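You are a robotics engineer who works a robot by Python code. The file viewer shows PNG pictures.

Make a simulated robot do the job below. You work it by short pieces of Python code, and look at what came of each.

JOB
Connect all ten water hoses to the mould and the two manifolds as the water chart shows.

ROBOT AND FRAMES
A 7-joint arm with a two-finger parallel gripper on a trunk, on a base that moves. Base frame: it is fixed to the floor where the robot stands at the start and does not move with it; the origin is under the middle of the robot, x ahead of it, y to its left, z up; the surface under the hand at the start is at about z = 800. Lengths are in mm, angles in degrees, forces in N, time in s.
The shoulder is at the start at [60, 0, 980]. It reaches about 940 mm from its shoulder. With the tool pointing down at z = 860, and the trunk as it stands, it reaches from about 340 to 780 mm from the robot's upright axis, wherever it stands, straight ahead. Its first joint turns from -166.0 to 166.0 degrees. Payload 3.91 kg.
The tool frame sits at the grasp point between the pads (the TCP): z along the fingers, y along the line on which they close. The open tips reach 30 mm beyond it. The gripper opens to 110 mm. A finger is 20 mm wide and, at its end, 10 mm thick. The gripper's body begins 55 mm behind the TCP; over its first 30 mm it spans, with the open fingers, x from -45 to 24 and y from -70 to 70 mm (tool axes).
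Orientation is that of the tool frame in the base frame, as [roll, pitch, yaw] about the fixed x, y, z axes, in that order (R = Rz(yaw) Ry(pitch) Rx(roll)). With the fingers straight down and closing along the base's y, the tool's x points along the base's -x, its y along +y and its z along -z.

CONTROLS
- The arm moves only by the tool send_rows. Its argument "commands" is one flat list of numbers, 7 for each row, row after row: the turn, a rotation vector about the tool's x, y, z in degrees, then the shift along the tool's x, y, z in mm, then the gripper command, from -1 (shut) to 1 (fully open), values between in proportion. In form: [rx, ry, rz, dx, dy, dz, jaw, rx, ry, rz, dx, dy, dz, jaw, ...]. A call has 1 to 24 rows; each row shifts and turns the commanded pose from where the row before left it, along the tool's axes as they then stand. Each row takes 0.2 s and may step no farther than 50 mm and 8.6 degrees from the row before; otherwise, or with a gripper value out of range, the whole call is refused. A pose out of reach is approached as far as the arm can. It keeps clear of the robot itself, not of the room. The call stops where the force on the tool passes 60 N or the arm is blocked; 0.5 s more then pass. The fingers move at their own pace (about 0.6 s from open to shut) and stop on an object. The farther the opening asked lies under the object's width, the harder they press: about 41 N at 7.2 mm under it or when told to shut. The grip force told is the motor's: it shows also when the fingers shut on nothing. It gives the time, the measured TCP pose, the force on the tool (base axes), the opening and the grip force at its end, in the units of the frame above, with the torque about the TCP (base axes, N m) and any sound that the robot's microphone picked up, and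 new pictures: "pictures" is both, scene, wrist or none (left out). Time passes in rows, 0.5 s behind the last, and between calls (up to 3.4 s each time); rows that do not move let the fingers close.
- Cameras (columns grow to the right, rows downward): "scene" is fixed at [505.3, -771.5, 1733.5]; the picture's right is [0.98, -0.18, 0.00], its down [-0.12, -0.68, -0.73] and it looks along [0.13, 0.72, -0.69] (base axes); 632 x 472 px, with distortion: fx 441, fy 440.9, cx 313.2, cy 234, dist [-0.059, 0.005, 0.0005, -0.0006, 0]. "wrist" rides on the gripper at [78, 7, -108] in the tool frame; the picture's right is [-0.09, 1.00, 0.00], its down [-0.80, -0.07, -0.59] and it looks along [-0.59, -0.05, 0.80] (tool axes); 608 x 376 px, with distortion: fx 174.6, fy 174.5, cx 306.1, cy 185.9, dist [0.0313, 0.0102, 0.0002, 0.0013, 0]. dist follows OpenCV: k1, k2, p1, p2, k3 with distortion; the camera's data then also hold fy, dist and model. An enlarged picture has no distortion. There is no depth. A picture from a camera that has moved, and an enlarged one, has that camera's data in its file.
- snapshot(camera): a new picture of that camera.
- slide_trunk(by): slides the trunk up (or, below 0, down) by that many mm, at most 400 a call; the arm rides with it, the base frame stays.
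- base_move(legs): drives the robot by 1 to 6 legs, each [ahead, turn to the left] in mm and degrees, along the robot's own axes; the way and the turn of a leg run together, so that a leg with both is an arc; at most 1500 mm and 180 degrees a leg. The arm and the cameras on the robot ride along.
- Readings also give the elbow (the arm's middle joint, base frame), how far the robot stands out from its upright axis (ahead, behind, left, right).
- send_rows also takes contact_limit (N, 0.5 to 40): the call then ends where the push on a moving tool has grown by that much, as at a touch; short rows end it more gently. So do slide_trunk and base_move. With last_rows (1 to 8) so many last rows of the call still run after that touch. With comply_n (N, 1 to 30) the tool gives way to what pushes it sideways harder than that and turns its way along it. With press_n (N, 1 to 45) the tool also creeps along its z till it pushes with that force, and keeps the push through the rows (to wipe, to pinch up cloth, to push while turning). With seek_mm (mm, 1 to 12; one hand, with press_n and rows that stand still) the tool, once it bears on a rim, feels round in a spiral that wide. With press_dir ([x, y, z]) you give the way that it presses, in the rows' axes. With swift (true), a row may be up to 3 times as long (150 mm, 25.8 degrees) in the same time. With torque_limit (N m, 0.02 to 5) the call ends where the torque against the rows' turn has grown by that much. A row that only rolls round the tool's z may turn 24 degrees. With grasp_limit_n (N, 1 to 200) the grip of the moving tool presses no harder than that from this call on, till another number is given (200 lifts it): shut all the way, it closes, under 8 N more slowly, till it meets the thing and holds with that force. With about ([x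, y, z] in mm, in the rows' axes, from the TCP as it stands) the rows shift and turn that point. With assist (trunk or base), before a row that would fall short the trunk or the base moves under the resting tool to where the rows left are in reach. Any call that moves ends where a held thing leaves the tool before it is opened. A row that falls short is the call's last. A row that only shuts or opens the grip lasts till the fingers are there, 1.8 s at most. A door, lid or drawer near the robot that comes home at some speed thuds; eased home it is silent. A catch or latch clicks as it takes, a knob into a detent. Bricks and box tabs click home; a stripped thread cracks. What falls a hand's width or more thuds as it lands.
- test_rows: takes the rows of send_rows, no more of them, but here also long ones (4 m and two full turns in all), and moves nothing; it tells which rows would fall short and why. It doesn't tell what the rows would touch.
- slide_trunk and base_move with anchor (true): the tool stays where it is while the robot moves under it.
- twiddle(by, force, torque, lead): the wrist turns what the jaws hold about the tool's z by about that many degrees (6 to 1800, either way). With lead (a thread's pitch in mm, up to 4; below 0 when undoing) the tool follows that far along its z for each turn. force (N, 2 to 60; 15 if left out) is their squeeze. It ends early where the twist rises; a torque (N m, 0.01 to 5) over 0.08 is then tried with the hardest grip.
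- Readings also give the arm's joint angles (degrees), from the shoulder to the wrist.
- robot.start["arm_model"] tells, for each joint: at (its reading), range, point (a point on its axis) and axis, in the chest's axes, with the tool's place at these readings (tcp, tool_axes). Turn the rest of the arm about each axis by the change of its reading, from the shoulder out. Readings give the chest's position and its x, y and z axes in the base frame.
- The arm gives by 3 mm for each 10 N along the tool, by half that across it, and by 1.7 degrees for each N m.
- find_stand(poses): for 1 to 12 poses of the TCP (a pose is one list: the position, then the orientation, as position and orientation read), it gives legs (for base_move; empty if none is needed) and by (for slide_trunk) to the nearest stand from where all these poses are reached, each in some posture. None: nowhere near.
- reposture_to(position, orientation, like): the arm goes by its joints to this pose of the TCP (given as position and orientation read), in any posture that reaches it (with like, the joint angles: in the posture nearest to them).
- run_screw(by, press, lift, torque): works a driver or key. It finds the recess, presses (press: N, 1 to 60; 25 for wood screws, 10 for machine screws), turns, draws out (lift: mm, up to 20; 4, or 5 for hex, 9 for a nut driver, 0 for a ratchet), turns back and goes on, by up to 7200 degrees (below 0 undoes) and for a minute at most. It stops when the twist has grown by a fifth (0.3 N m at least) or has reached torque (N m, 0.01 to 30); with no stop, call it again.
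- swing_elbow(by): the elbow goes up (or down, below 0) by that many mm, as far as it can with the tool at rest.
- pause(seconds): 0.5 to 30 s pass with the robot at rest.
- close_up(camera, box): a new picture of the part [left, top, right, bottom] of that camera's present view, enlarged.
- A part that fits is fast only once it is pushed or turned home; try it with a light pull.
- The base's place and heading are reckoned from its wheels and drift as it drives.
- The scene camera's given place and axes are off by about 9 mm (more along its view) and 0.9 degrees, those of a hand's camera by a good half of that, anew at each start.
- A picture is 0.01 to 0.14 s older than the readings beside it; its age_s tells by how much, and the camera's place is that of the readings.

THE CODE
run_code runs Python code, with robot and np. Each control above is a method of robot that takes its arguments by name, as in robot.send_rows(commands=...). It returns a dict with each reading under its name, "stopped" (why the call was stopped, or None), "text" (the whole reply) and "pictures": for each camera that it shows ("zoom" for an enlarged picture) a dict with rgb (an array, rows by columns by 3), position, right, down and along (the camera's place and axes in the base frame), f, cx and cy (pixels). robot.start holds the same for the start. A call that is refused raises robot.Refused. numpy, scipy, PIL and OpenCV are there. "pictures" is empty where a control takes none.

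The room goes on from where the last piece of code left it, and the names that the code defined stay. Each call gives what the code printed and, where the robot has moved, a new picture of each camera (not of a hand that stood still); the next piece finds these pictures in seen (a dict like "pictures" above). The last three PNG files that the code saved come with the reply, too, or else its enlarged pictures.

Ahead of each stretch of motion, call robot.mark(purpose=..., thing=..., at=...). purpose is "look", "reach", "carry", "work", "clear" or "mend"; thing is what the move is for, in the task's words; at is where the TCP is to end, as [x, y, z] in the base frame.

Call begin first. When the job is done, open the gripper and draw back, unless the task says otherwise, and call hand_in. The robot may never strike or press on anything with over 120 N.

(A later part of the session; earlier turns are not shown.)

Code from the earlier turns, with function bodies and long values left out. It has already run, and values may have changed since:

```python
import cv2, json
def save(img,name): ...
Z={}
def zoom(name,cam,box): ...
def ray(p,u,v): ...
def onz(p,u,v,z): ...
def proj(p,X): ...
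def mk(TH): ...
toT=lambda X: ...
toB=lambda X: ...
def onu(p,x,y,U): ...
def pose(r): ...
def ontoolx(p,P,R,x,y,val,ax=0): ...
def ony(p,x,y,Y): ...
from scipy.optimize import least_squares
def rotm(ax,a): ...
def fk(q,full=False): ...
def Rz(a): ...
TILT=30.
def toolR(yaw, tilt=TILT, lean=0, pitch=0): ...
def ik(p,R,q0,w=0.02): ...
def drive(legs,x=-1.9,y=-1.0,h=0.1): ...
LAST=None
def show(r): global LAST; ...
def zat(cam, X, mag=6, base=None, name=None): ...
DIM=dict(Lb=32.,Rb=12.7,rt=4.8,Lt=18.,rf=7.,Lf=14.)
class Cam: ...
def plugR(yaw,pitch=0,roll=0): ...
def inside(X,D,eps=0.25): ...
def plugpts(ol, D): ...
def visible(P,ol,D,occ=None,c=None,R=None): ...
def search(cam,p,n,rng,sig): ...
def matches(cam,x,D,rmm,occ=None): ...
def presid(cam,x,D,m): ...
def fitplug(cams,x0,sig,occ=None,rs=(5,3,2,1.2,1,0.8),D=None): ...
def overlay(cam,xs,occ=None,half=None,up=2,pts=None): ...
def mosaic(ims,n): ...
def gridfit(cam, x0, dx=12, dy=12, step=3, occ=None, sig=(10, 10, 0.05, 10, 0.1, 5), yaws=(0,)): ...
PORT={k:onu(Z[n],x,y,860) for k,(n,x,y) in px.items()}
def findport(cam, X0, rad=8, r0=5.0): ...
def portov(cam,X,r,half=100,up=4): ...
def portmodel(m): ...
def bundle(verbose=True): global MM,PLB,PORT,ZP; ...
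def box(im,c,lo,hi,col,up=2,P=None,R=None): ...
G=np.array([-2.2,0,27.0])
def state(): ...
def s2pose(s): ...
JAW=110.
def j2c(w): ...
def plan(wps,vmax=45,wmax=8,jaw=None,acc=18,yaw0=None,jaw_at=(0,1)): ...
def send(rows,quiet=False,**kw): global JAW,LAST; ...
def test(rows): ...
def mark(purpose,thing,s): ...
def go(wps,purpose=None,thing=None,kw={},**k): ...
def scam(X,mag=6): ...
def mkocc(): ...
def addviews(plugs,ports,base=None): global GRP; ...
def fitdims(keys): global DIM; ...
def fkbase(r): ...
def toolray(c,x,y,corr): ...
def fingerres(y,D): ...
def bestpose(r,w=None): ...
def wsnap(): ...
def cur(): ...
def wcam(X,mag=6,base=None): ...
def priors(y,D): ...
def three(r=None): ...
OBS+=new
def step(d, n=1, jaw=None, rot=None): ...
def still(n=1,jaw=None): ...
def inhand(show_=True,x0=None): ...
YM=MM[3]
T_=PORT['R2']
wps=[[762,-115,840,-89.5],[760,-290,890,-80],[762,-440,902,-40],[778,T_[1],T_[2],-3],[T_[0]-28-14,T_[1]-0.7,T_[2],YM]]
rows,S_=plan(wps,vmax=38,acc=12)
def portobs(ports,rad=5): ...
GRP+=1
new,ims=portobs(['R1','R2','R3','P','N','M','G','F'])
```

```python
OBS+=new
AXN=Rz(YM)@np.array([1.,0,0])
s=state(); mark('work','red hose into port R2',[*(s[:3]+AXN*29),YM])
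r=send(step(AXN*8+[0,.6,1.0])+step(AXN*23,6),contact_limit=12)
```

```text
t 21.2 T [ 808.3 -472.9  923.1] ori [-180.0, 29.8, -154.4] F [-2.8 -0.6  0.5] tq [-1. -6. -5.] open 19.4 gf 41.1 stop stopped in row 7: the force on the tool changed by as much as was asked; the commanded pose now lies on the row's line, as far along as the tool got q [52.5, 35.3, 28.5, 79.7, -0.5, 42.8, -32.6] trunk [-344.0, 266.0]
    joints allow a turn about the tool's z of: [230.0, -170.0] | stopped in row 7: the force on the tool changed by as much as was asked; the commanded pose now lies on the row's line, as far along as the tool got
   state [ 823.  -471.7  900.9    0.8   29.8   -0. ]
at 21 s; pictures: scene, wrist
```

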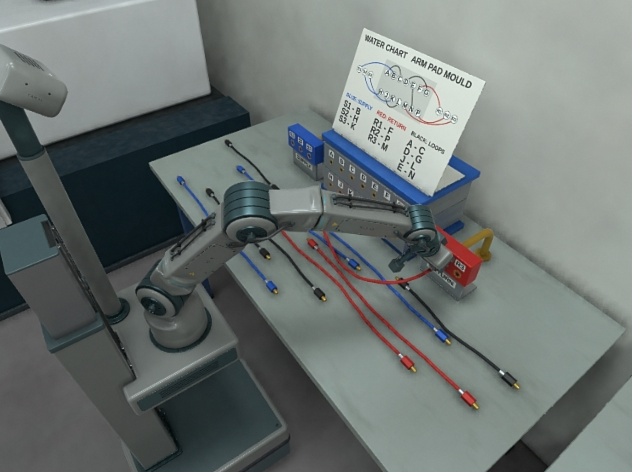

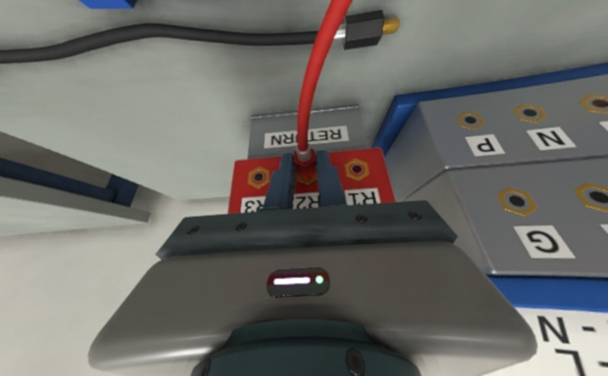

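```python
r=send(step(AXN*14,5),contact_limit=32)
print(r['text'])
def seat(port,ports,show_=True):
    new,ims=portobs(ports); 
    # local camera shift from the ports seen
    cams=[o[0] for o in new]
    def f(y): return np.r_[np.concatenate([(o[0].p(PORT[o[1]]+y)[0]-o[2])/.7 for o in new]),y/1.5]
    d=least_squares(f,np.zeros(3),loss='soft_l1').x if new else np.zeros(3)
    x=inhand(show_); a=plugR(*x[3:6])[:,0]; tip=x[:3]+a*28; rel=Rz(YM).T@(PORT[port]+d-tip)
    print('cam shift',d,'port-tip (along, left, up)',np.round(rel,2).tolist(),'yaw',round(x[3]-YM,1),'pitch',round(x[4],1))
    return rel,x
rel,x=seat('R2',['R1','R3','P','G'])
```

```text
t 22.4 T [ 812.  -471.7  923.7] ori [179.8, 29.0, -154.1] F [-24.7   4.    2.2] tq [ 4. 41.  2.] open 19.4 gf 41.2 stop None q [51.0, 36.6, 27.8, 77.1, -1.3, 44.9, -32.0] trunk [-344.0, 266.0]
    joints allow a turn about the tool's z of: [230.0, -170.0] | heard: snap
   state [ 827.4 -471.3  901.7    1.1   28.9    0.1]
t: 22.4
position: [935.0, -87.6, 923.7]
orientation: [179.8, 29.0, -154.1]
contact_force: [-24.1, -6.7, 2.2]
ft_torque: [-0.14, 0.39, 0.02]
opening: 19.4
gripper_force: 41.2
joint angles: [51.0, 36.6, 27.8, 77.1, -1.3, 44.9, -32.0]
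elbow: [506.0, -134.6, 1186.3]
joints allow a turn about the tool's z of: [230.0, -170.0]
trunk travel left (down, up): [-344.0, 266.0]
robot x, y, heading: [216.8, -64.2, 24.7]
stands out: [665.0, 256.0, 258.0, 382.0]
chest position: [215.8, -64.7, 899.6]
chest axes: [[0.9075, 0.4201, 0.0023], [-0.4201, 0.9075, -0.0003], [-0.0023, -0.0007, 1.0]]
heard: snap
R1 [ 0.  -0.1  0.5] 4.93 0.05 ; R3 [ 0.  -0.4  0.4] 4.91 0.05 ; P [0.  0.5 0.3] 4.98 0.05 ; G [0.  0.1 0.7] 4.98 0.05 ; 
plug [ 823.  -471.2  904.1    2.     1.9   30.6] 0.44 87 in tool [ 0.5  0.2 22.8]
cam shift [-0.4 -0.2  0.7] port-tip (along, left, up) [-11.03, -1.04, -4.01] yaw 1.1 pitch 1.9
at 22 s; pictures: scene, wrist, o1.png
```

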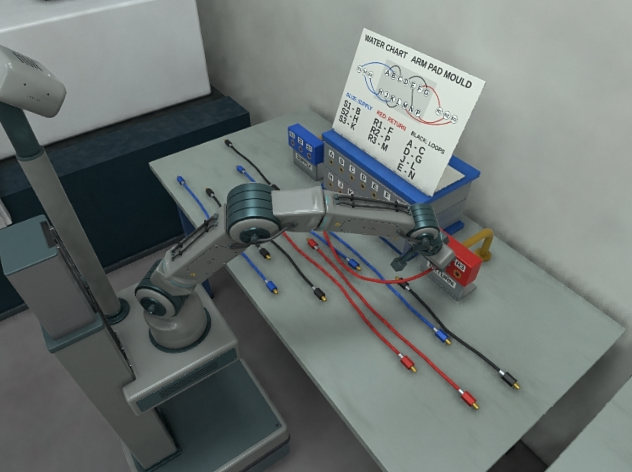

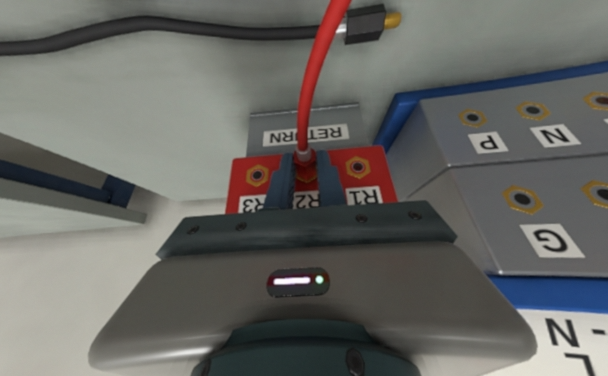

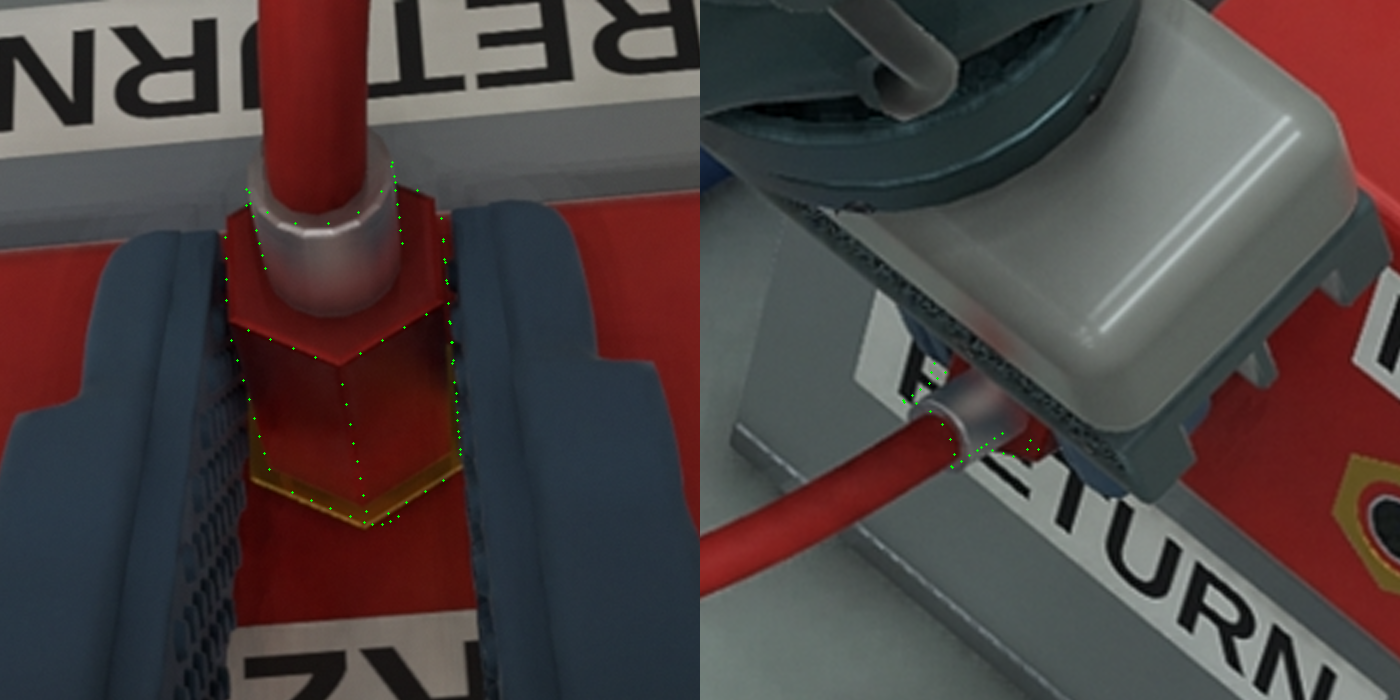

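```python
mark('work','light pull on red hose at R2',[*(state()[:3]-AXN*2),YM])
r=send(step(-AXN*12,3)+still(2),contact_limit=32)
```

```text
t 23.6 T [ 812.6 -472.7  922.8] ori [-179.6, 30.1, -154.2] F [ 3.6 -4.3  4.4] tq [ -7. -18. -19.] open 19.4 gf 41.2 stop None q [52.1, 35.5, 28.3, 79.4, -0.5, 42.2, -32.7] trunk [-344.0, 266.0]
    mean force: [3.94, -4.03, 3.74] | joints allow a turn about the tool's z of: [230.0, -170.0]
   state [ 827.8 -471.7  901.     0.8   30.2   -0.3]
at 24 s; pictures: scene, wrist
```

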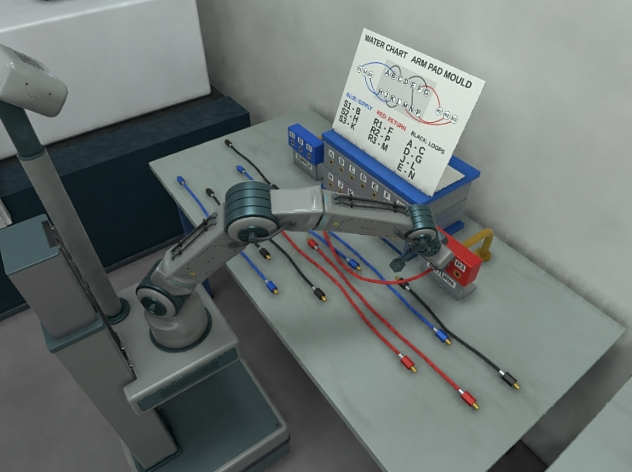

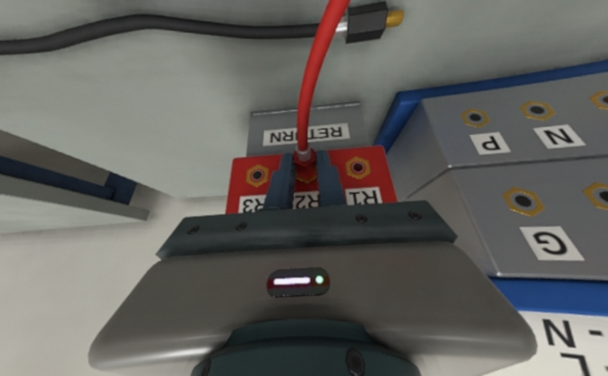

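```python
r=send(step(-AXN*2.5+[0,-.5,.5],1)+still(2))
zoom('s','scene',[230,150,390,270]);
zoom('w','wrist',[400,0,608,130]);
```

```text
t 24.3 T [ 812.3 -472.7  922.6] ori [-179.6, 30.4, -154.2] F [10.  -4.4  2. ] tq [-12. -29. -23.] open 19.4 gf 41.1 stop None q [52.4, 35.4, 28.6, 79.8, -0.3, 41.8, -33.0] trunk [-344.0, 266.0]
    mean force: [10.29, 0.31, 1.98] | joints allow a turn about the tool's z of: [230.0, -170.0]
   state [ 827.3 -471.9  900.3    0.8   30.5   -0.4]
at 24 s; pictures: scene, wrist, s.png, w.png
```

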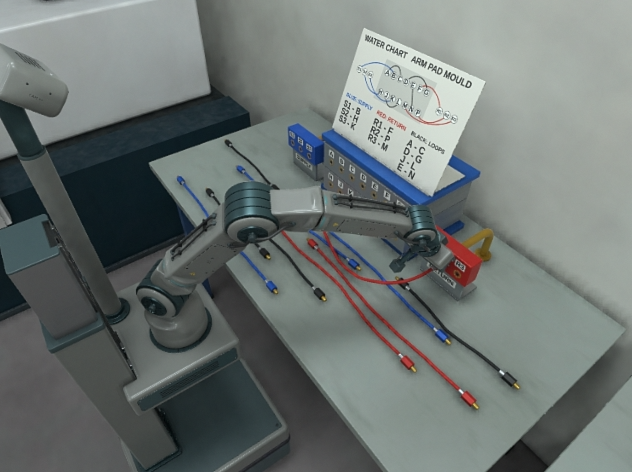

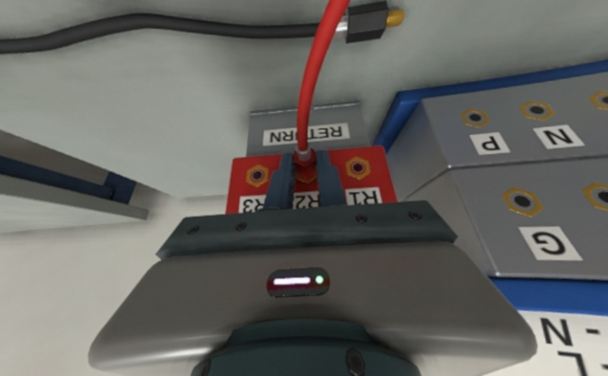

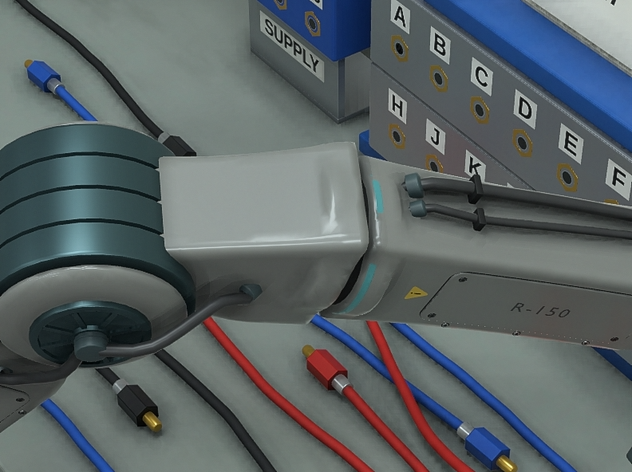

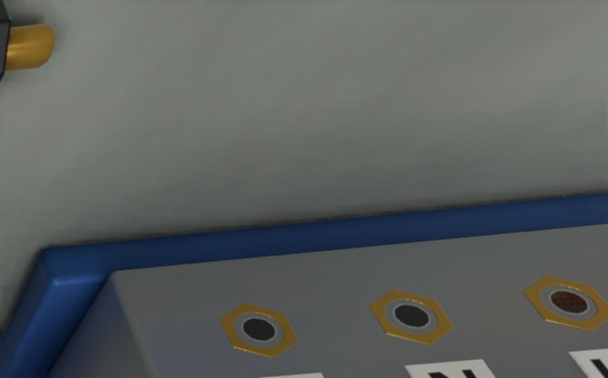

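```python
c=Cam(Z['s'],'scene'); print([c.on(*q,812) for q in [(375,325),(395,380),(440,450)]])
def release(thing,wps,open_=36,**k):
    global JAW
    pre=step(AXN*3,1)+still(1,open_)
    s=state(); mark('clear',thing,[*(s[:3]+[-20,0,45]),s[3]])
    JAW=open_; rows,S_=plan([[*(s[:3]+[-16,0,40]),s[3],s[4],s[5]]]+wps,**k)
    return np.vstack([pre,rows])
rows=release('red hose at R2',[[735,-300,965,35],[735,-75,900,75]])
JAW=0; r=send(rows[:2],quiet=True)
mark('reach','red hose, second plug',[735,-75,900,75]); print(len(rows)); r=send(rows[2:])
```

```text
[array([ 713.6, -138.1,  812. ]), array([ 691.2, -194.6,  812. ]), array([ 676.2, -269.4,  812. ])]
15
t 28.9 T [725.4 -88.3 922.9] ori [179.3, 30.1, -80.4] F [-0.7 -0.1 -0.8] tq [-0.  2.  0.] open 36.2 gf 0.0 stop None q [48.1, 27.4, 56.5, 103.1, 7.7, 51.7, -75.9] trunk [-344.0, 266.0]
    joints allow a turn about the tool's z of: [270.0, -150.0]
   state [729.  -74.2 901.1  75.2  30.    0.6]
at 29 s; pictures: scene, wrist
```

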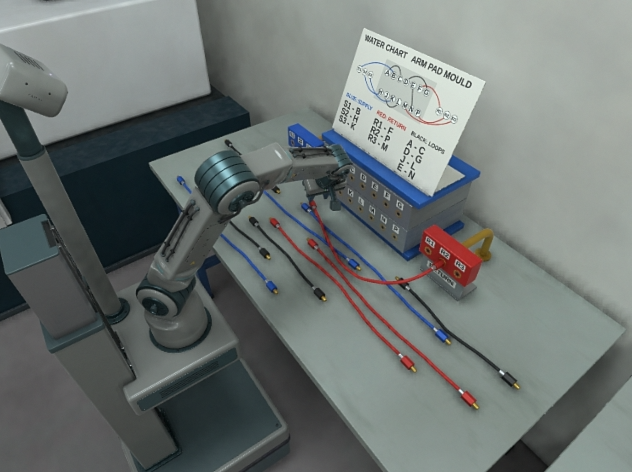

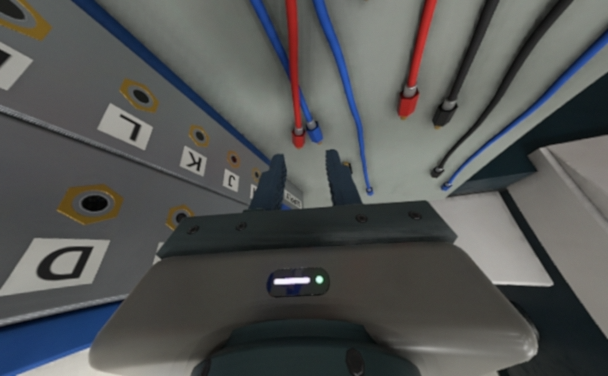

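```python
GRP+=1; three()
c=wcam([750,-10,809],5); occ=mkocc(); save(cv2.resize(c.rgb,None,fx=2,fy=2,interpolation=cv2.INTER_CUBIC),'o2.png')
w=wsnap(); X=toT(onz(w,298,137,810)); print(X)
xr,e,n=gridfit(c,np.r_[X[:2],ZP,72,0,30],8,10,1,occ,yaws=(-10,-5,0,5,10),sig=(10,10,.05,10,.1,20)); print(xr,e)
xr,e,n=fitplug([c],xr,(10,10,5,5,5,15),occ,rs=(1.2,1,.8,.6)); print(xr,e)
xb,e,n=gridfit(c,np.r_[PLB['b3l'],90,0,30],10,10,1,occ,yaws=(-10,-5,0,5,10)); print(xb,e)
save(overlay(c,[xr,xb],occ),'o1.png')
zoom('s','scene',[280,170,460,305]);
```

```text
three [725.4 -88.3 922.9] [725.3 -89.5 923.3] [725.2 -89.7 923.8]
[758.1 -12.1 810. ]
[760.3  -4.3 809.3  67.6  -0.   22.7] 1.231394784647959
[758.8  -7.3 810.8  68.8  -3.   12.7] 0.6541112517926548
[733.3  -7.4 809.3  89.5   0.   29.3] 0.36988779219190515
at 29 s; pictures: o2.png, o1.png, s.png
```

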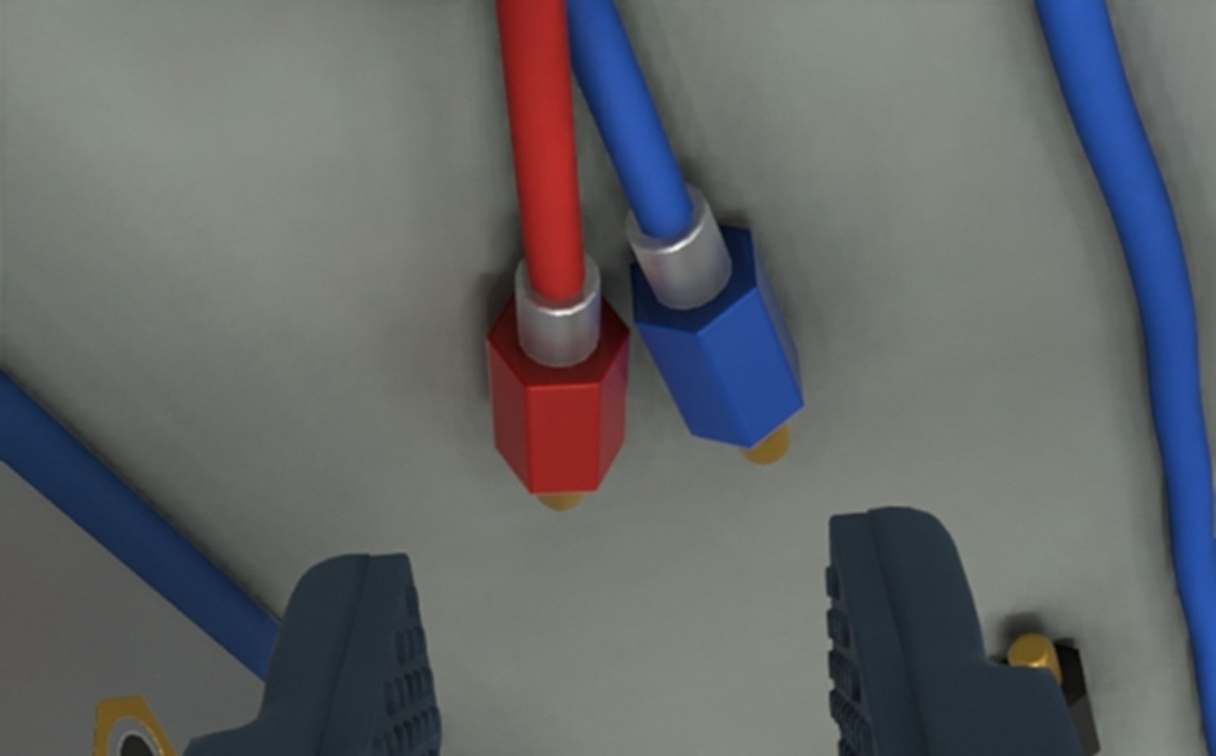

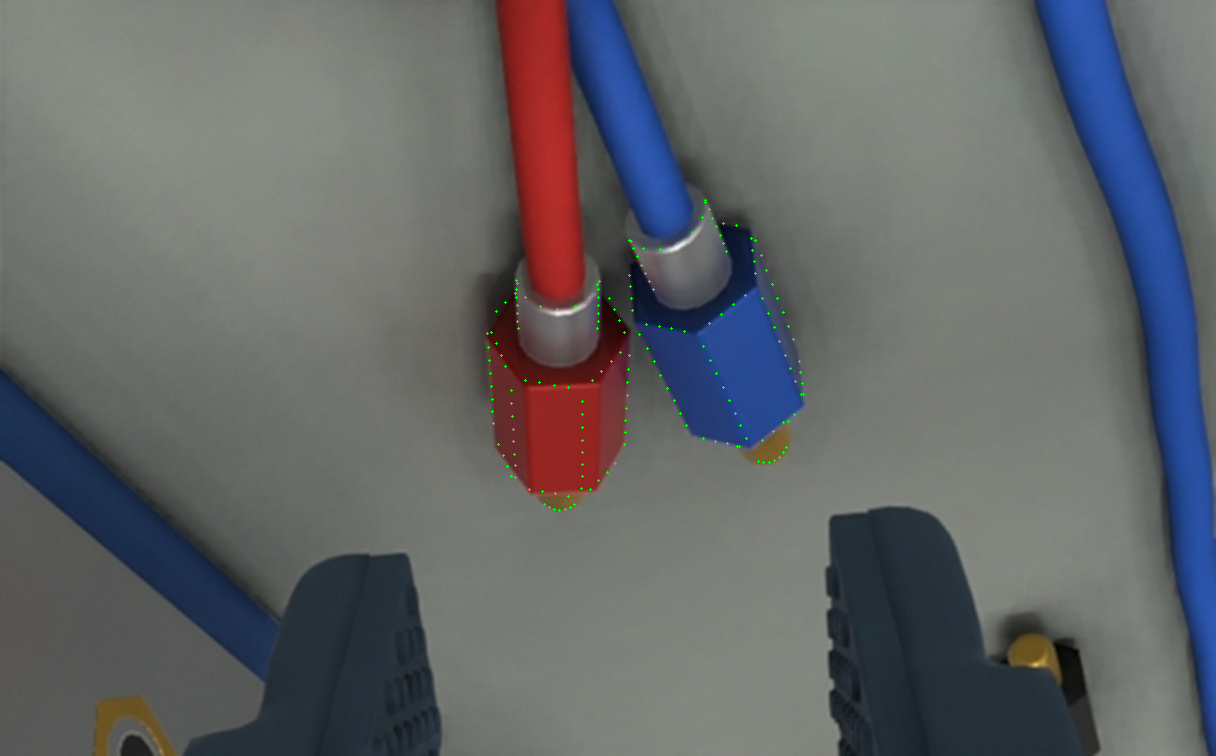

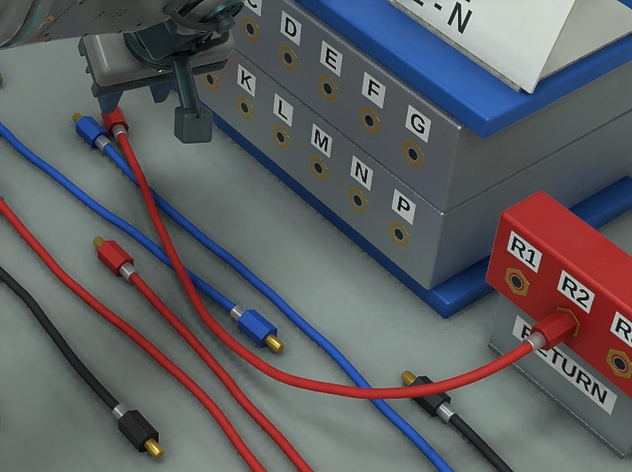

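```python
def inplug(x,dx,dy,z,yaw=None): 
    p=x[:3]+Rz(x[3])@np.array([dx,dy,0.]); return [p[0],p[1],z,x[3] if yaw is None else yaw]
xr[3]=69
r=go([inplug(xr,21,-4,ZP+30)],'reach','red hose, second plug',vmax=35,acc=14,jaw=30)
c=wcam(xr[:3],5); occ=mkocc()
x2,e,n=gridfit(c,np.r_[xr[:5],5],4,5,1,occ,sig=(10,10,1,10,2,20)); x2,e,n=fitplug([c],x2,(10,10,5,5,5,15),occ,rs=(1.2,1,.8,.6)); print(x2,e)
xb2,e,n=gridfit(c,xb,4,5,1,occ); print(xb2,e)
save(overlay(c,[x2,xb2],occ),'o1.png')
```

```text
5 rows
t 30.4 T [768.2  -4.  862. ] ori [179.5, 30.1, -86.2] F [ 0.5  0.6 -0.8] tq [-1.  3.  5.] open 30.4 gf 0.0 stop None q [29.2, 34.3, 47.4, 101.0, 2.2, 38.4, -61.3] trunk [-344.0, 266.0]
    joints allow a turn about the tool's z of: [270.0, -160.0]
   state [773.    9.6 840.9  69.2  30.1   0.3]
[759.   -8.3 811.4  68.7  -3.4  -1.3] 1.1475387270607835
[733.9  -7.7 809.2  89.3   0.   27.6] 0.6884177109970481
at 30 s; pictures: scene, wrist, o1.png
```

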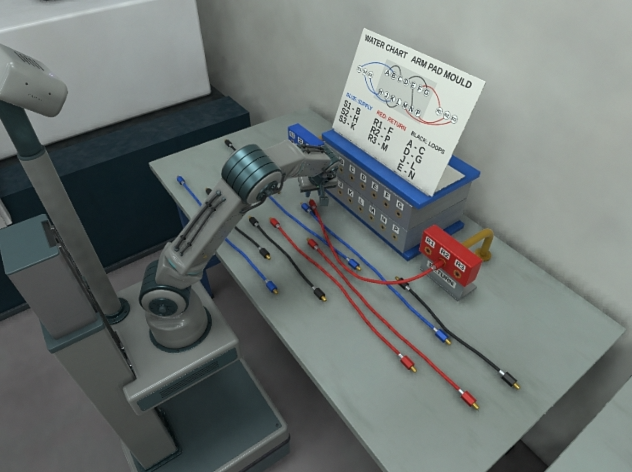

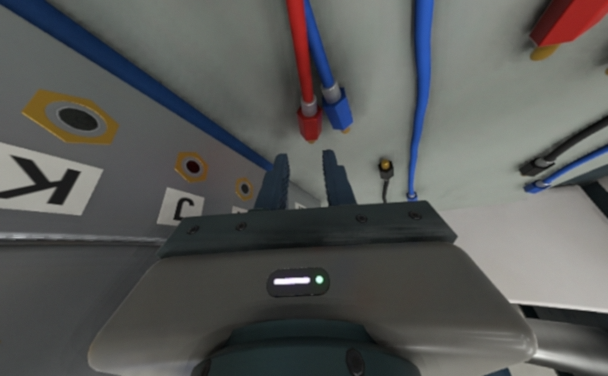

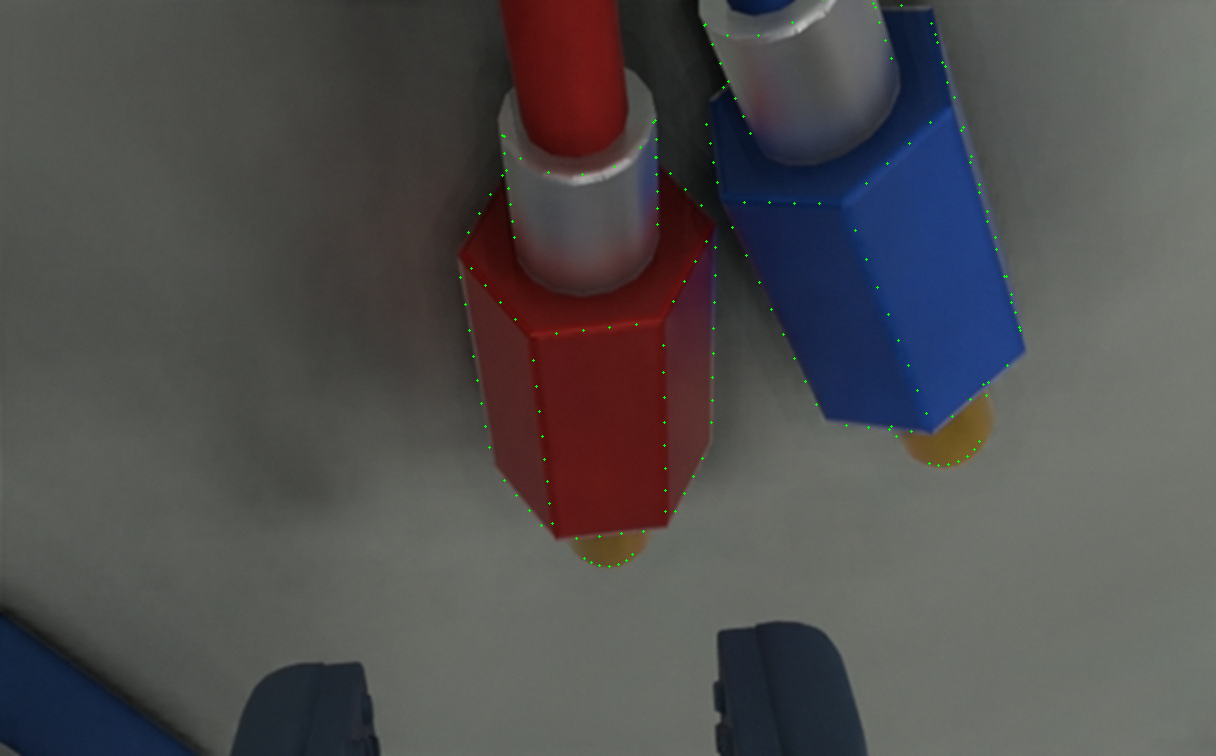

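```python
x2[3]=69
wps=[inplug(x2,21.5,-3.9,ZP+22),inplug(x2,21.5,-3.9,ZP+3),inplug(x2,18,-14,ZP+2),inplug(x2,10,-15,ZP+2),inplug(x2,-0.5,-13.5,ZP+1.5)]
r=go(wps,'reach','red hose, second plug',vmax=8,acc=5,kw=dict(contact_limit=8))
c=wcam(state()[:3],4); occ=mkocc(); s=state()
x3,e,n=gridfit(c,np.r_[s[:2],x2[2:5],0],6,6,1,occ,sig=(10,10,1,10,2,20),yaws=(-6,-3,0,3)); x3,e,n=fitplug([c],x3,(10,10,5,5,5,15),occ,rs=(1.2,1,.8,.6)); print(x3,e,Rz(s[3]).T@(x3[:3]-s[:3]))
save(overlay(c,[x3],occ),'o1.png')
```

```text
9 rows
t 33.1 T [765.7 -28.5 833.5] ori [-179.8, 30.0, -86.4] F [0.3 0.4 0.1] tq [-2. -4.  0.] open 30.4 gf 0.2 stop None q [31.7, 36.2, 46.9, 103.9, 1.5, 34.6, -64.1] trunk [-344.0, 266.0]
    joints allow a turn about the tool's z of: [280.0, -160.0]
   state [771.  -14.2 811.8  68.7  30.   -0.2]
[764.1 -18.6 812.1  65.4  -4.5  -0.4] 0.5107140200025847 [-6.6  4.8  0.3]
at 33 s; pictures: scene, wrist, o1.png
```

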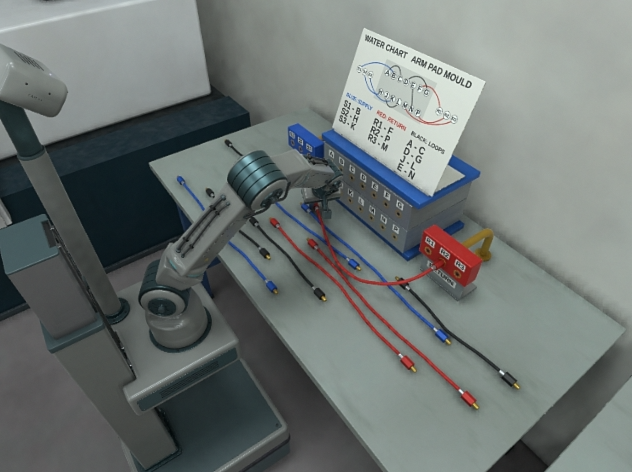

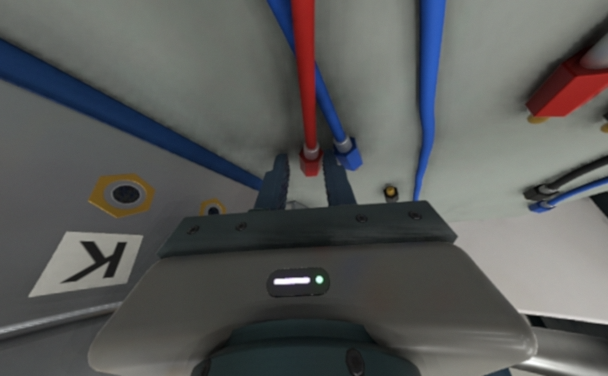

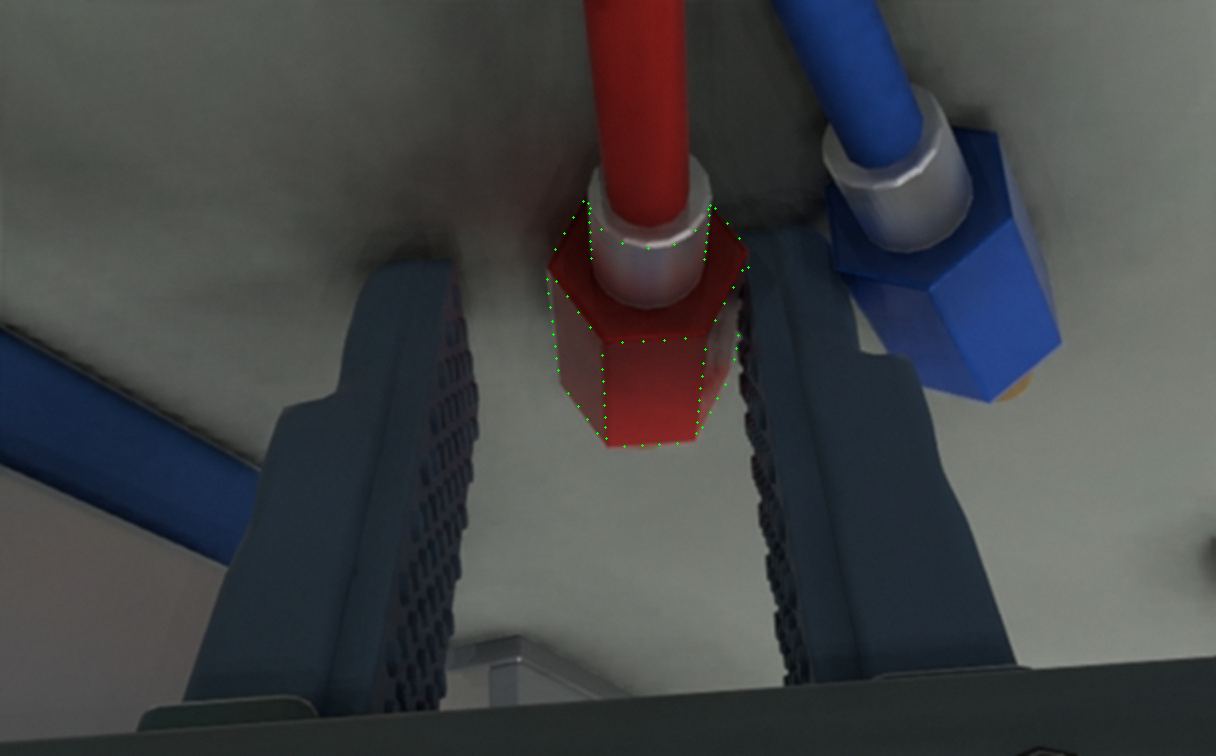

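```python
s=state(); Rh=Rz(s[3])
r=send(step(Rh@[-1,2.5,0],1)+step(Rh@[-6.5,0.5,-0.7],1,rot=[0,0,-2])+still(1)+still(1,0)+still(1,0))
def inhand(show_=True,x0=None,roll=None):
    P,R=cur(); s=state(); occ=mkocc()
    c=wcam(s[:3],5); best=None
    for ro in ([0,15,30,45] if roll is None else [roll]):
        for pt in (0,-6):
            x_=np.r_[s[:3],s[3],s[4]-TILT+pt,ro] if x0 is None else np.r_[x0[:5],ro]
            x,e,n=gridfit(c,x_,4,4,1,occ,sig=(10,10,3,5,5,15)); x,e,n=fitplug([c],x,(10,10,10,5,5,10),occ,rs=(1.2,1,.8,.6))
            m=matches(c,x,DIM,.6,occ); rr=np.abs(((m[4]-m[0])*m[1]).sum(1)); sc=(m[2]*np.exp(-rr**2/1.5)).sum()/m[3].sum()
            if best is None or sc>best[0]: best=(sc,x,e,n)
    sc,x,e,n=best
    print('plug',x,'score',round(sc,2),round(e,2),n,'in tool',R.T@(x[:3]-P))
    cs=scam(s[:3]+[0,0,10])
    if show_: save(mosaic([overlay(c,[x],occ,half=350),overlay(cs,[x],occ,half=350,up=3)],2),'o1.png')
    return x
x=inhand()
```

```text
t 34.6 T [760.3 -34.4 832.3] ori [-179.8, 30.0, -88.0] F [-0.1  0.5  0.4] tq [ 1. -2. -3.] open 16.5 gf 40.3 stop None q [32.8, 35.3, 47.0, 105.7, 2.1, 33.2, -63.7] trunk [-344.0, 266.0]
    mean force: [0.02, -0.38, 0.18] | joints allow a turn about the tool's z of: [280.0, -160.0]
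   state [766.5 -19.8 811.   67.   30.   -0.2]
plug [766.2 -20.7 813.4  67.4  -3.7   0.3] score 0.71 0.41 57 in tool [-2.6 -0.1 24.4]
at 35 s; pictures: scene, wrist, o1.png
```

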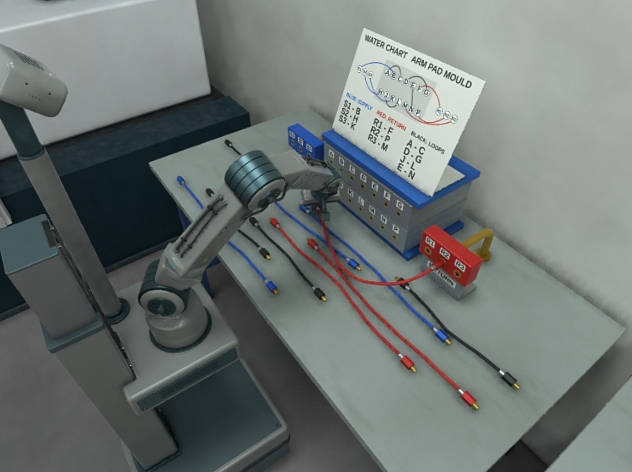

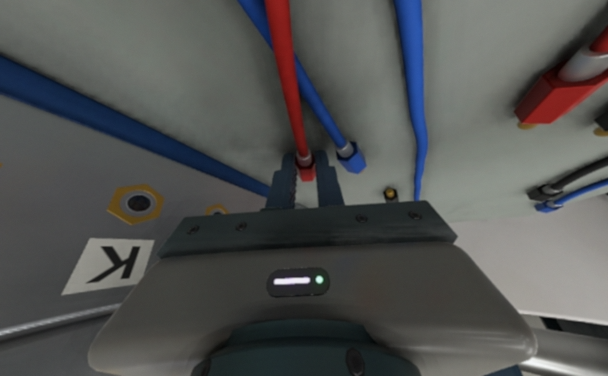

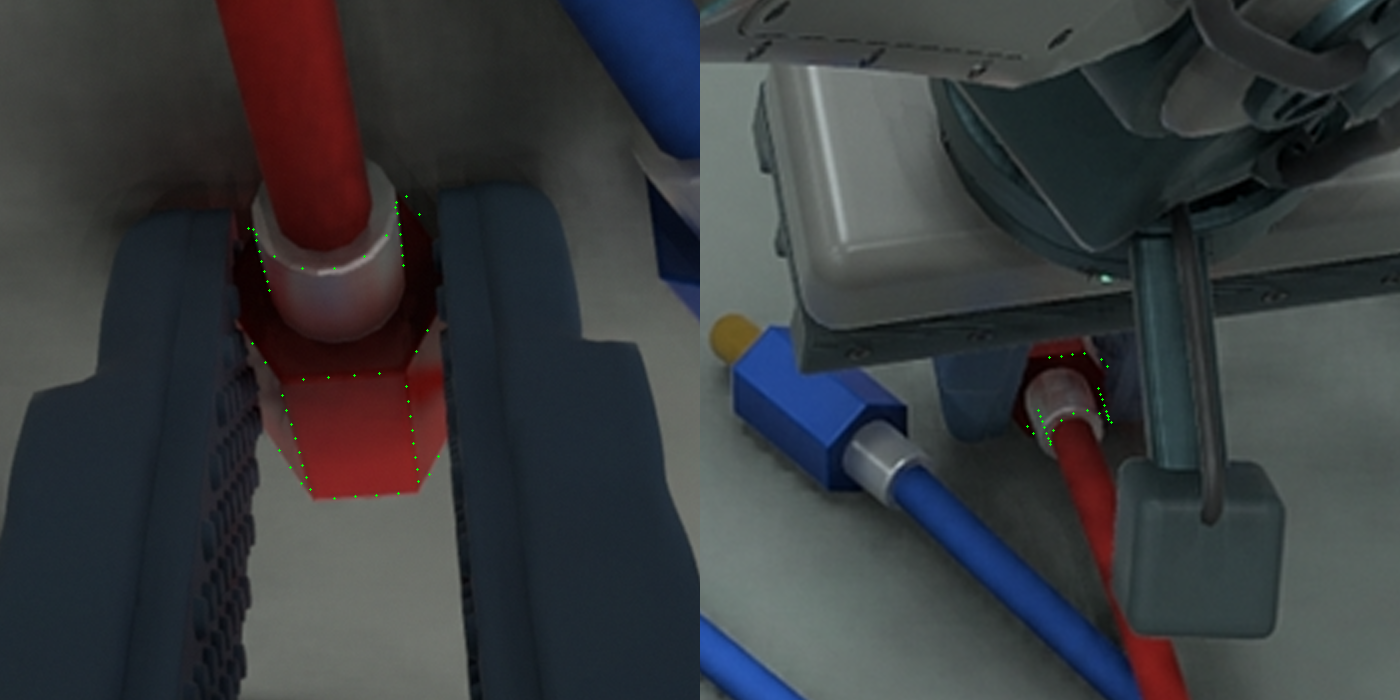

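```python
def target(port,x,gap=12):
    # hand state that puts the held plug (pose x now) square before the port
    P,R=cur(); s=state(); g=R.T@(x[:3]-P); ax=R.T@plugR(*x[3:6])[:,0]
    tilt=np.degrees(np.arctan2(ax[2],-ax[0])); dyaw=np.degrees(np.arcsin(ax[1]))
    Rt=toolR(YM-dyaw*0.7,tilt,0); c=PORT[port]-AXN*(28+gap)
    return [*(c-Rt@g+Rt@G),YM-dyaw*0.7,tilt,0]
t=target('P',x); print(t)
wps=[[745,-45,865,62],[690,-170,935,35],[715,-285,915,8,t[4]],[765,t[1]-.5,t[2]+6,t[3],t[4]],t]
rows,S_=plan(wps,vmax=34,acc=12); test(rows)
r=go(wps,'carry','red hose to port P',vmax=34,acc=12)
```

```text
[np.float64(798.7348508842524), np.float64(-301.79178052900727), np.float64(853.0173248501619), np.float64(0.7222725105432687), np.float64(33.76763892524457), 0]
test 16 every row is in reach
16 rows
t 38.2 T [ 778.8 -301.8  871.6] ori [179.9, 33.8, -154.7] F [ 0.7  0.1 -1. ] tq [4. 1. 1.] open 17.0 gf 41.0 stop None q [40.8, 22.7, 26.1, 109.6, 3.7, 17.6, -23.0] trunk [-344.0, 266.0]
    joints allow a turn about the tool's z of: [240.0, -210.0]
   state [ 796.3 -301.9  851.4    0.5   33.8    0. ]
at 38 s; pictures: scene, wrist
```

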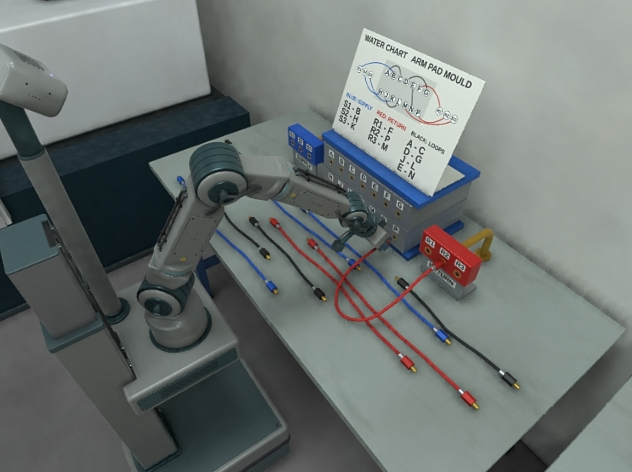

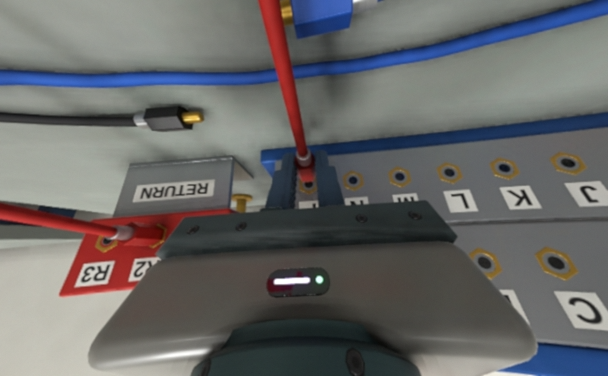

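```python
def seat(port,ports,show_=True,roll=None):
    global GRP
    GRP+=1
    new,ims=portobs(ports)
    def f(y): return np.r_[np.concatenate([(o[0].p(PORT[o[1]]+y)[0]-o[2])/.7 for o in new]),y/1.5]
    d=least_squares(f,np.zeros(3),loss='soft_l1').x if new else np.zeros(3)
    x=inhand(show_,roll=roll); a=plugR(*x[3:6])[:,0]; tip=x[:3]+a*28; rel=Rz(YM).T@(PORT[port]+d-tip)
    print('cam shift',d,'port-tip (along, left, up)',np.round(rel,2).tolist(),'yaw',round(x[3]-YM,1),'pitch',round(x[4],1))
    return rel,x,new
rel,x,new=seat('P',['P','N','M','L','K','C'],roll=0)
```

```text
P [ 0.  -0.7  0.3] 4.62 0.21 BAD; N [ 0.  -0.7 -0.1] 4.91 0.05 ; M [ 0.  -0.7 -0.2] 4.92 0.05 ; L [ 0.  -0.7 -0.1] 4.94 0.05 ; K [ 0.  -0.7 -0.1] 4.93 0.05 ; C [ 0.  -0.6 -0.2] 4.96 0.05 ; 
plug [ 796.8 -302.1  853.4    1.     0.3    0.1] score 0.81 0.34 60 in tool [-3.8 -0.2 25.6]
cam shift [ 0.  -0.6 -0.2] port-tip (along, left, up) [12.77, -0.5, 1.6] yaw 0.0 pitch 0.3
at 38 s; pictures: o1.png
```

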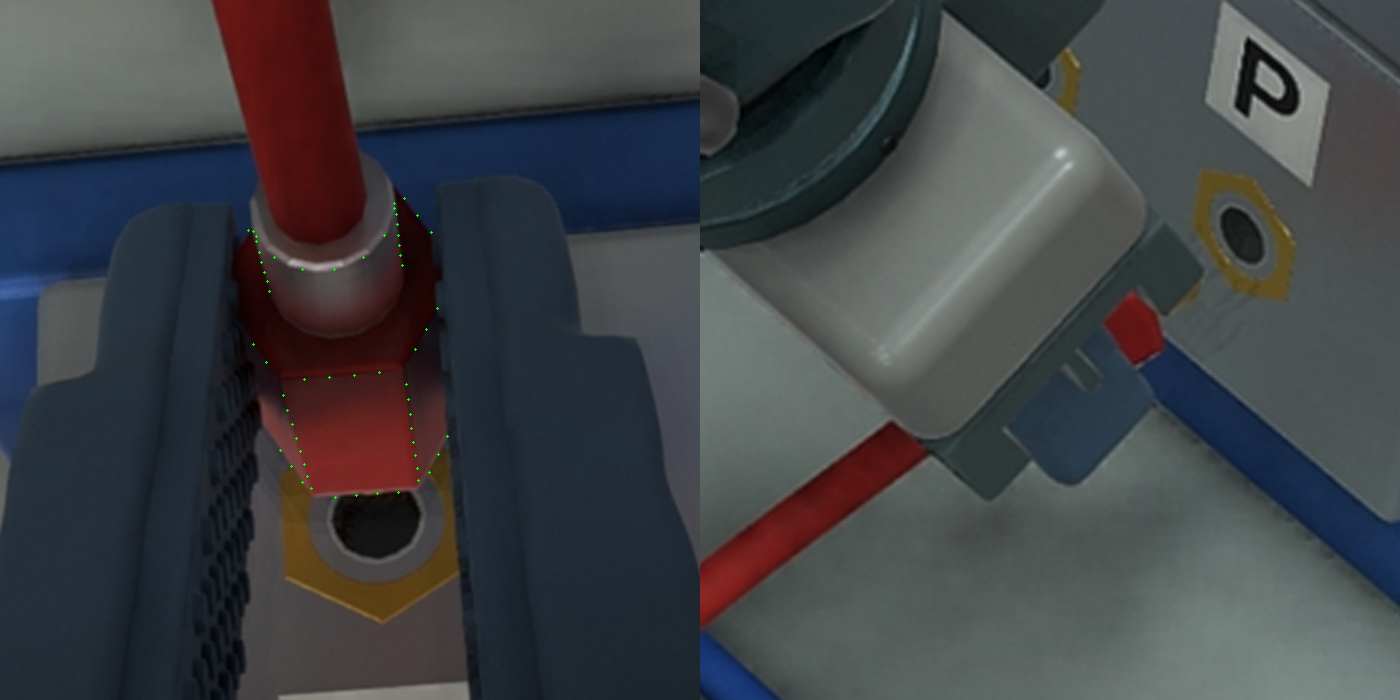

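```python
OBS+=new
def insert(thing,rel,over=9.5,lim=32,pull=True):
    global RFREE
    s=state(); RFREE=cur()[1]; tot=rel[0]+14+over; Rm=Rz(YM)
    mark('work',thing,[*(s[:3]+Rm@[rel[0]+14,rel[1],rel[2]]),*s[3:]])
    a=min(5,rel[0]*.45); n=int(np.ceil((tot-a)/4.5))
    r=send(step(Rm@[a,rel[1],rel[2]])+step(AXN*(tot-a),n),contact_limit=lim)
    adv=(state()[:3]-s[:3])@AXN; snap='snap' in r['text']; print('advance',round(adv,1),'of',round(rel[0]+14,1),'snap',snap)
    if snap and pull:
        F=-(toT(r['contact_force'])@AXN); s1=state(); back=F*0.385+3.6
        mark('work','light pull on '+thing,[*(s1[:3]-AXN),*s[3:]])
        r=send(step(-AXN*back,3)+still(2)); print('pull: moved',round((state()[:3]-s1[:3])@AXN,1),'force',round(toT(r['mean force'])@AXN,1))
    return snap
insert('red hose into port P',rel)
zoom('s','scene',[280,170,460,335]);
```

```text
t 40.1 T [ 806.3 -302.3  875.7] ori [179.9, 32.6, -154.7] F [-28.1  -0.    1.5] tq [ 0. 44. 13.] open 17.0 gf 41.1 stop None q [35.9, 25.8, 22.5, 103.2, 1.4, 21.7, -19.8] trunk [-344.0, 266.0]
    joints allow a turn about the tool's z of: [240.0, -210.0] | heard: snap
   state [ 821.4 -301.8  854.     0.5   32.6    0.2]
advance 25.1 of 26.8 snap True
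t 41.2 T [ 804.4 -302.   874.7] ori [-180.0, 33.8, -154.8] F [ 2.4  0.4 -1.9] tq [-6.  5.  1.] open 16.7 gf 40.3 stop None q [37.0, 25.1, 23.3, 104.7, 2.1, 19.8, -20.7] trunk [-344.0, 266.0]
    mean force: [2.52, 0.79, -2.92] | joints allow a turn about the tool's z of: [240.0, -210.0]
   state [ 821.5 -301.9  854.4    0.4   33.7   -0. ]
pull: moved 0.1 force 2.6
at 41 s; pictures: scene, wrist, s.png
```

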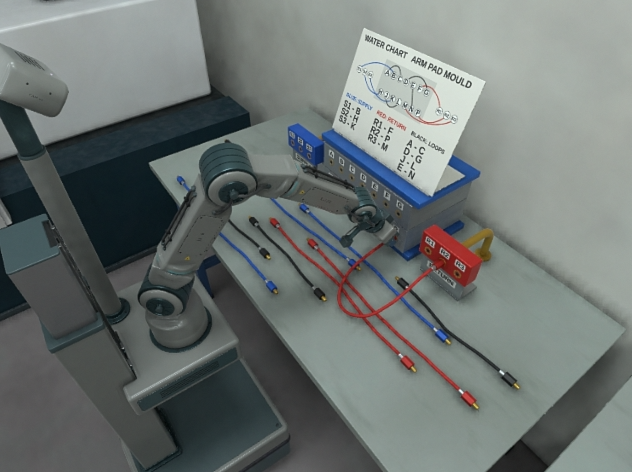

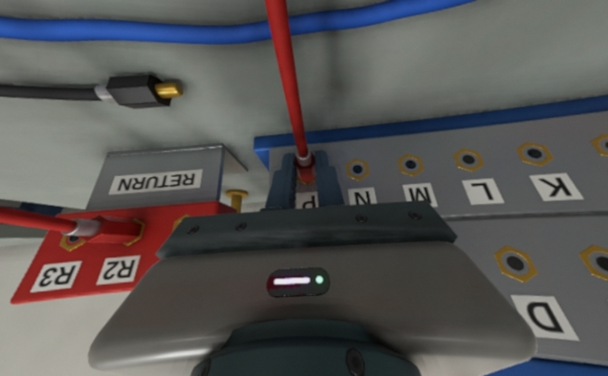

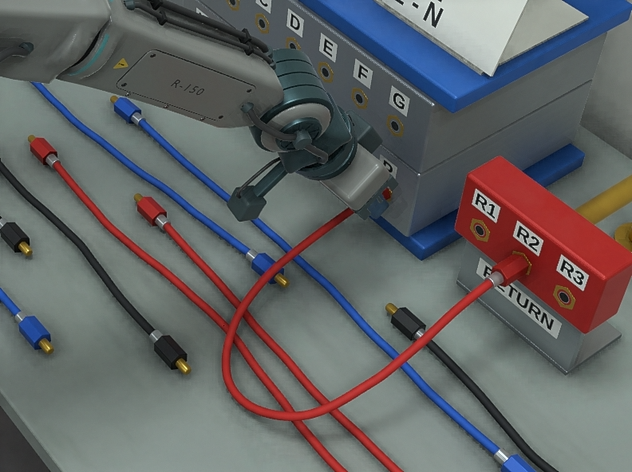

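```python
r=send(step(-AXN*2.2,1)+still(2))
def locate(cam,x0,occ=None,dx=8,dy=8,yaws=(-10,-5,0,5,10),rolls=(30,0),zs=5):
    best=None
    for ro in rolls:
        x,e,n=gridfit(cam,np.r_[x0[:5],ro],dx,dy,1 if max(dx,dy)<=10 else 2,occ,sig=(10,10,.5,10,2,15),yaws=yaws)
        x,e,n=fitplug([cam],x,(10,10,zs,5,5,15),occ,rs=(1.2,1,.8,.6))
        m=matches(cam,x,DIM,.6,occ); rr=np.abs(((m[4]-m[0])*m[1]).sum(1)); sc=(m[2]*np.exp(-rr**2/1.5)).sum()/m[3].sum()
        if best is None or sc>best[0]: best=(sc,x)
    print('located',best[1],'score',round(best[0],2)); return best[1]
cs=scam(PLB['b3l']); xb=locate(cs,np.r_[PLB['b3l'],90,0],rolls=(30,),zs=.1); save(overlay(cs,[xb],half=250,up=3),'o1.png')
def release(thing,wps,nxt,open_=34,**k):
    # let go, rise and fly on; rows are reckoned from the unloaded pose
    global JAW,cur
    P,R=cur(); F=toT(LAST.get('mean force',LAST['contact_force'])); s=state()
    pre=step(F*0.33,1)+still(1,open_)
    mark('clear',thing,[*(s[:3]+[-16,0,40]),*s[3:]]); send(pre,quiet=True)
    return go([[*(state()[:3]+[-16,0,40]),*s[3:]]]+wps,'reach',nxt,**k)
if toT(r['mean force'])@AXN>5:
    release('red hose at P',[[745,-170,915,45],inplug(xb,-12,0,ZP+40)],'blue hose, first plug')
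```

```text
t 41.9 T [ 804.2 -302.   874.5] ori [179.9, 34.0, -154.7] F [ 8.5 -0.6 -1.7] tq [-3. -4. -2.] open 16.7 gf 40.6 stop None q [37.3, 25.0, 23.6, 105.1, 2.3, 19.2, -20.9] trunk [-344.0, 266.0]
    mean force: [8.44, 3.19, -2.74] | joints allow a turn about the tool's z of: [240.0, -210.0]
   state [ 821.2 -301.4  854.4    0.5   34.     0.1]
located [725.9  -6.6 809.2  94.1   0.   31.1] score 0.83
15 rows
t 46.7 T [725.9 -33.2 871.5] ori [179.6, 30.0, -61.2] F [ 0.1 -0.9  0.5] tq [ 1. -0.  0.] open 34.0 gf 0.0 stop None q [39.0, 37.9, 57.0, 100.5, -1.5, 53.0, -82.5] trunk [-344.0, 266.0]
    joints allow a turn about the tool's z of: [290.0, -140.0]
   state [725.  -18.4 848.6  94.1  30.    0.2]
at 47 s; pictures: scene, wrist, o1.png
```

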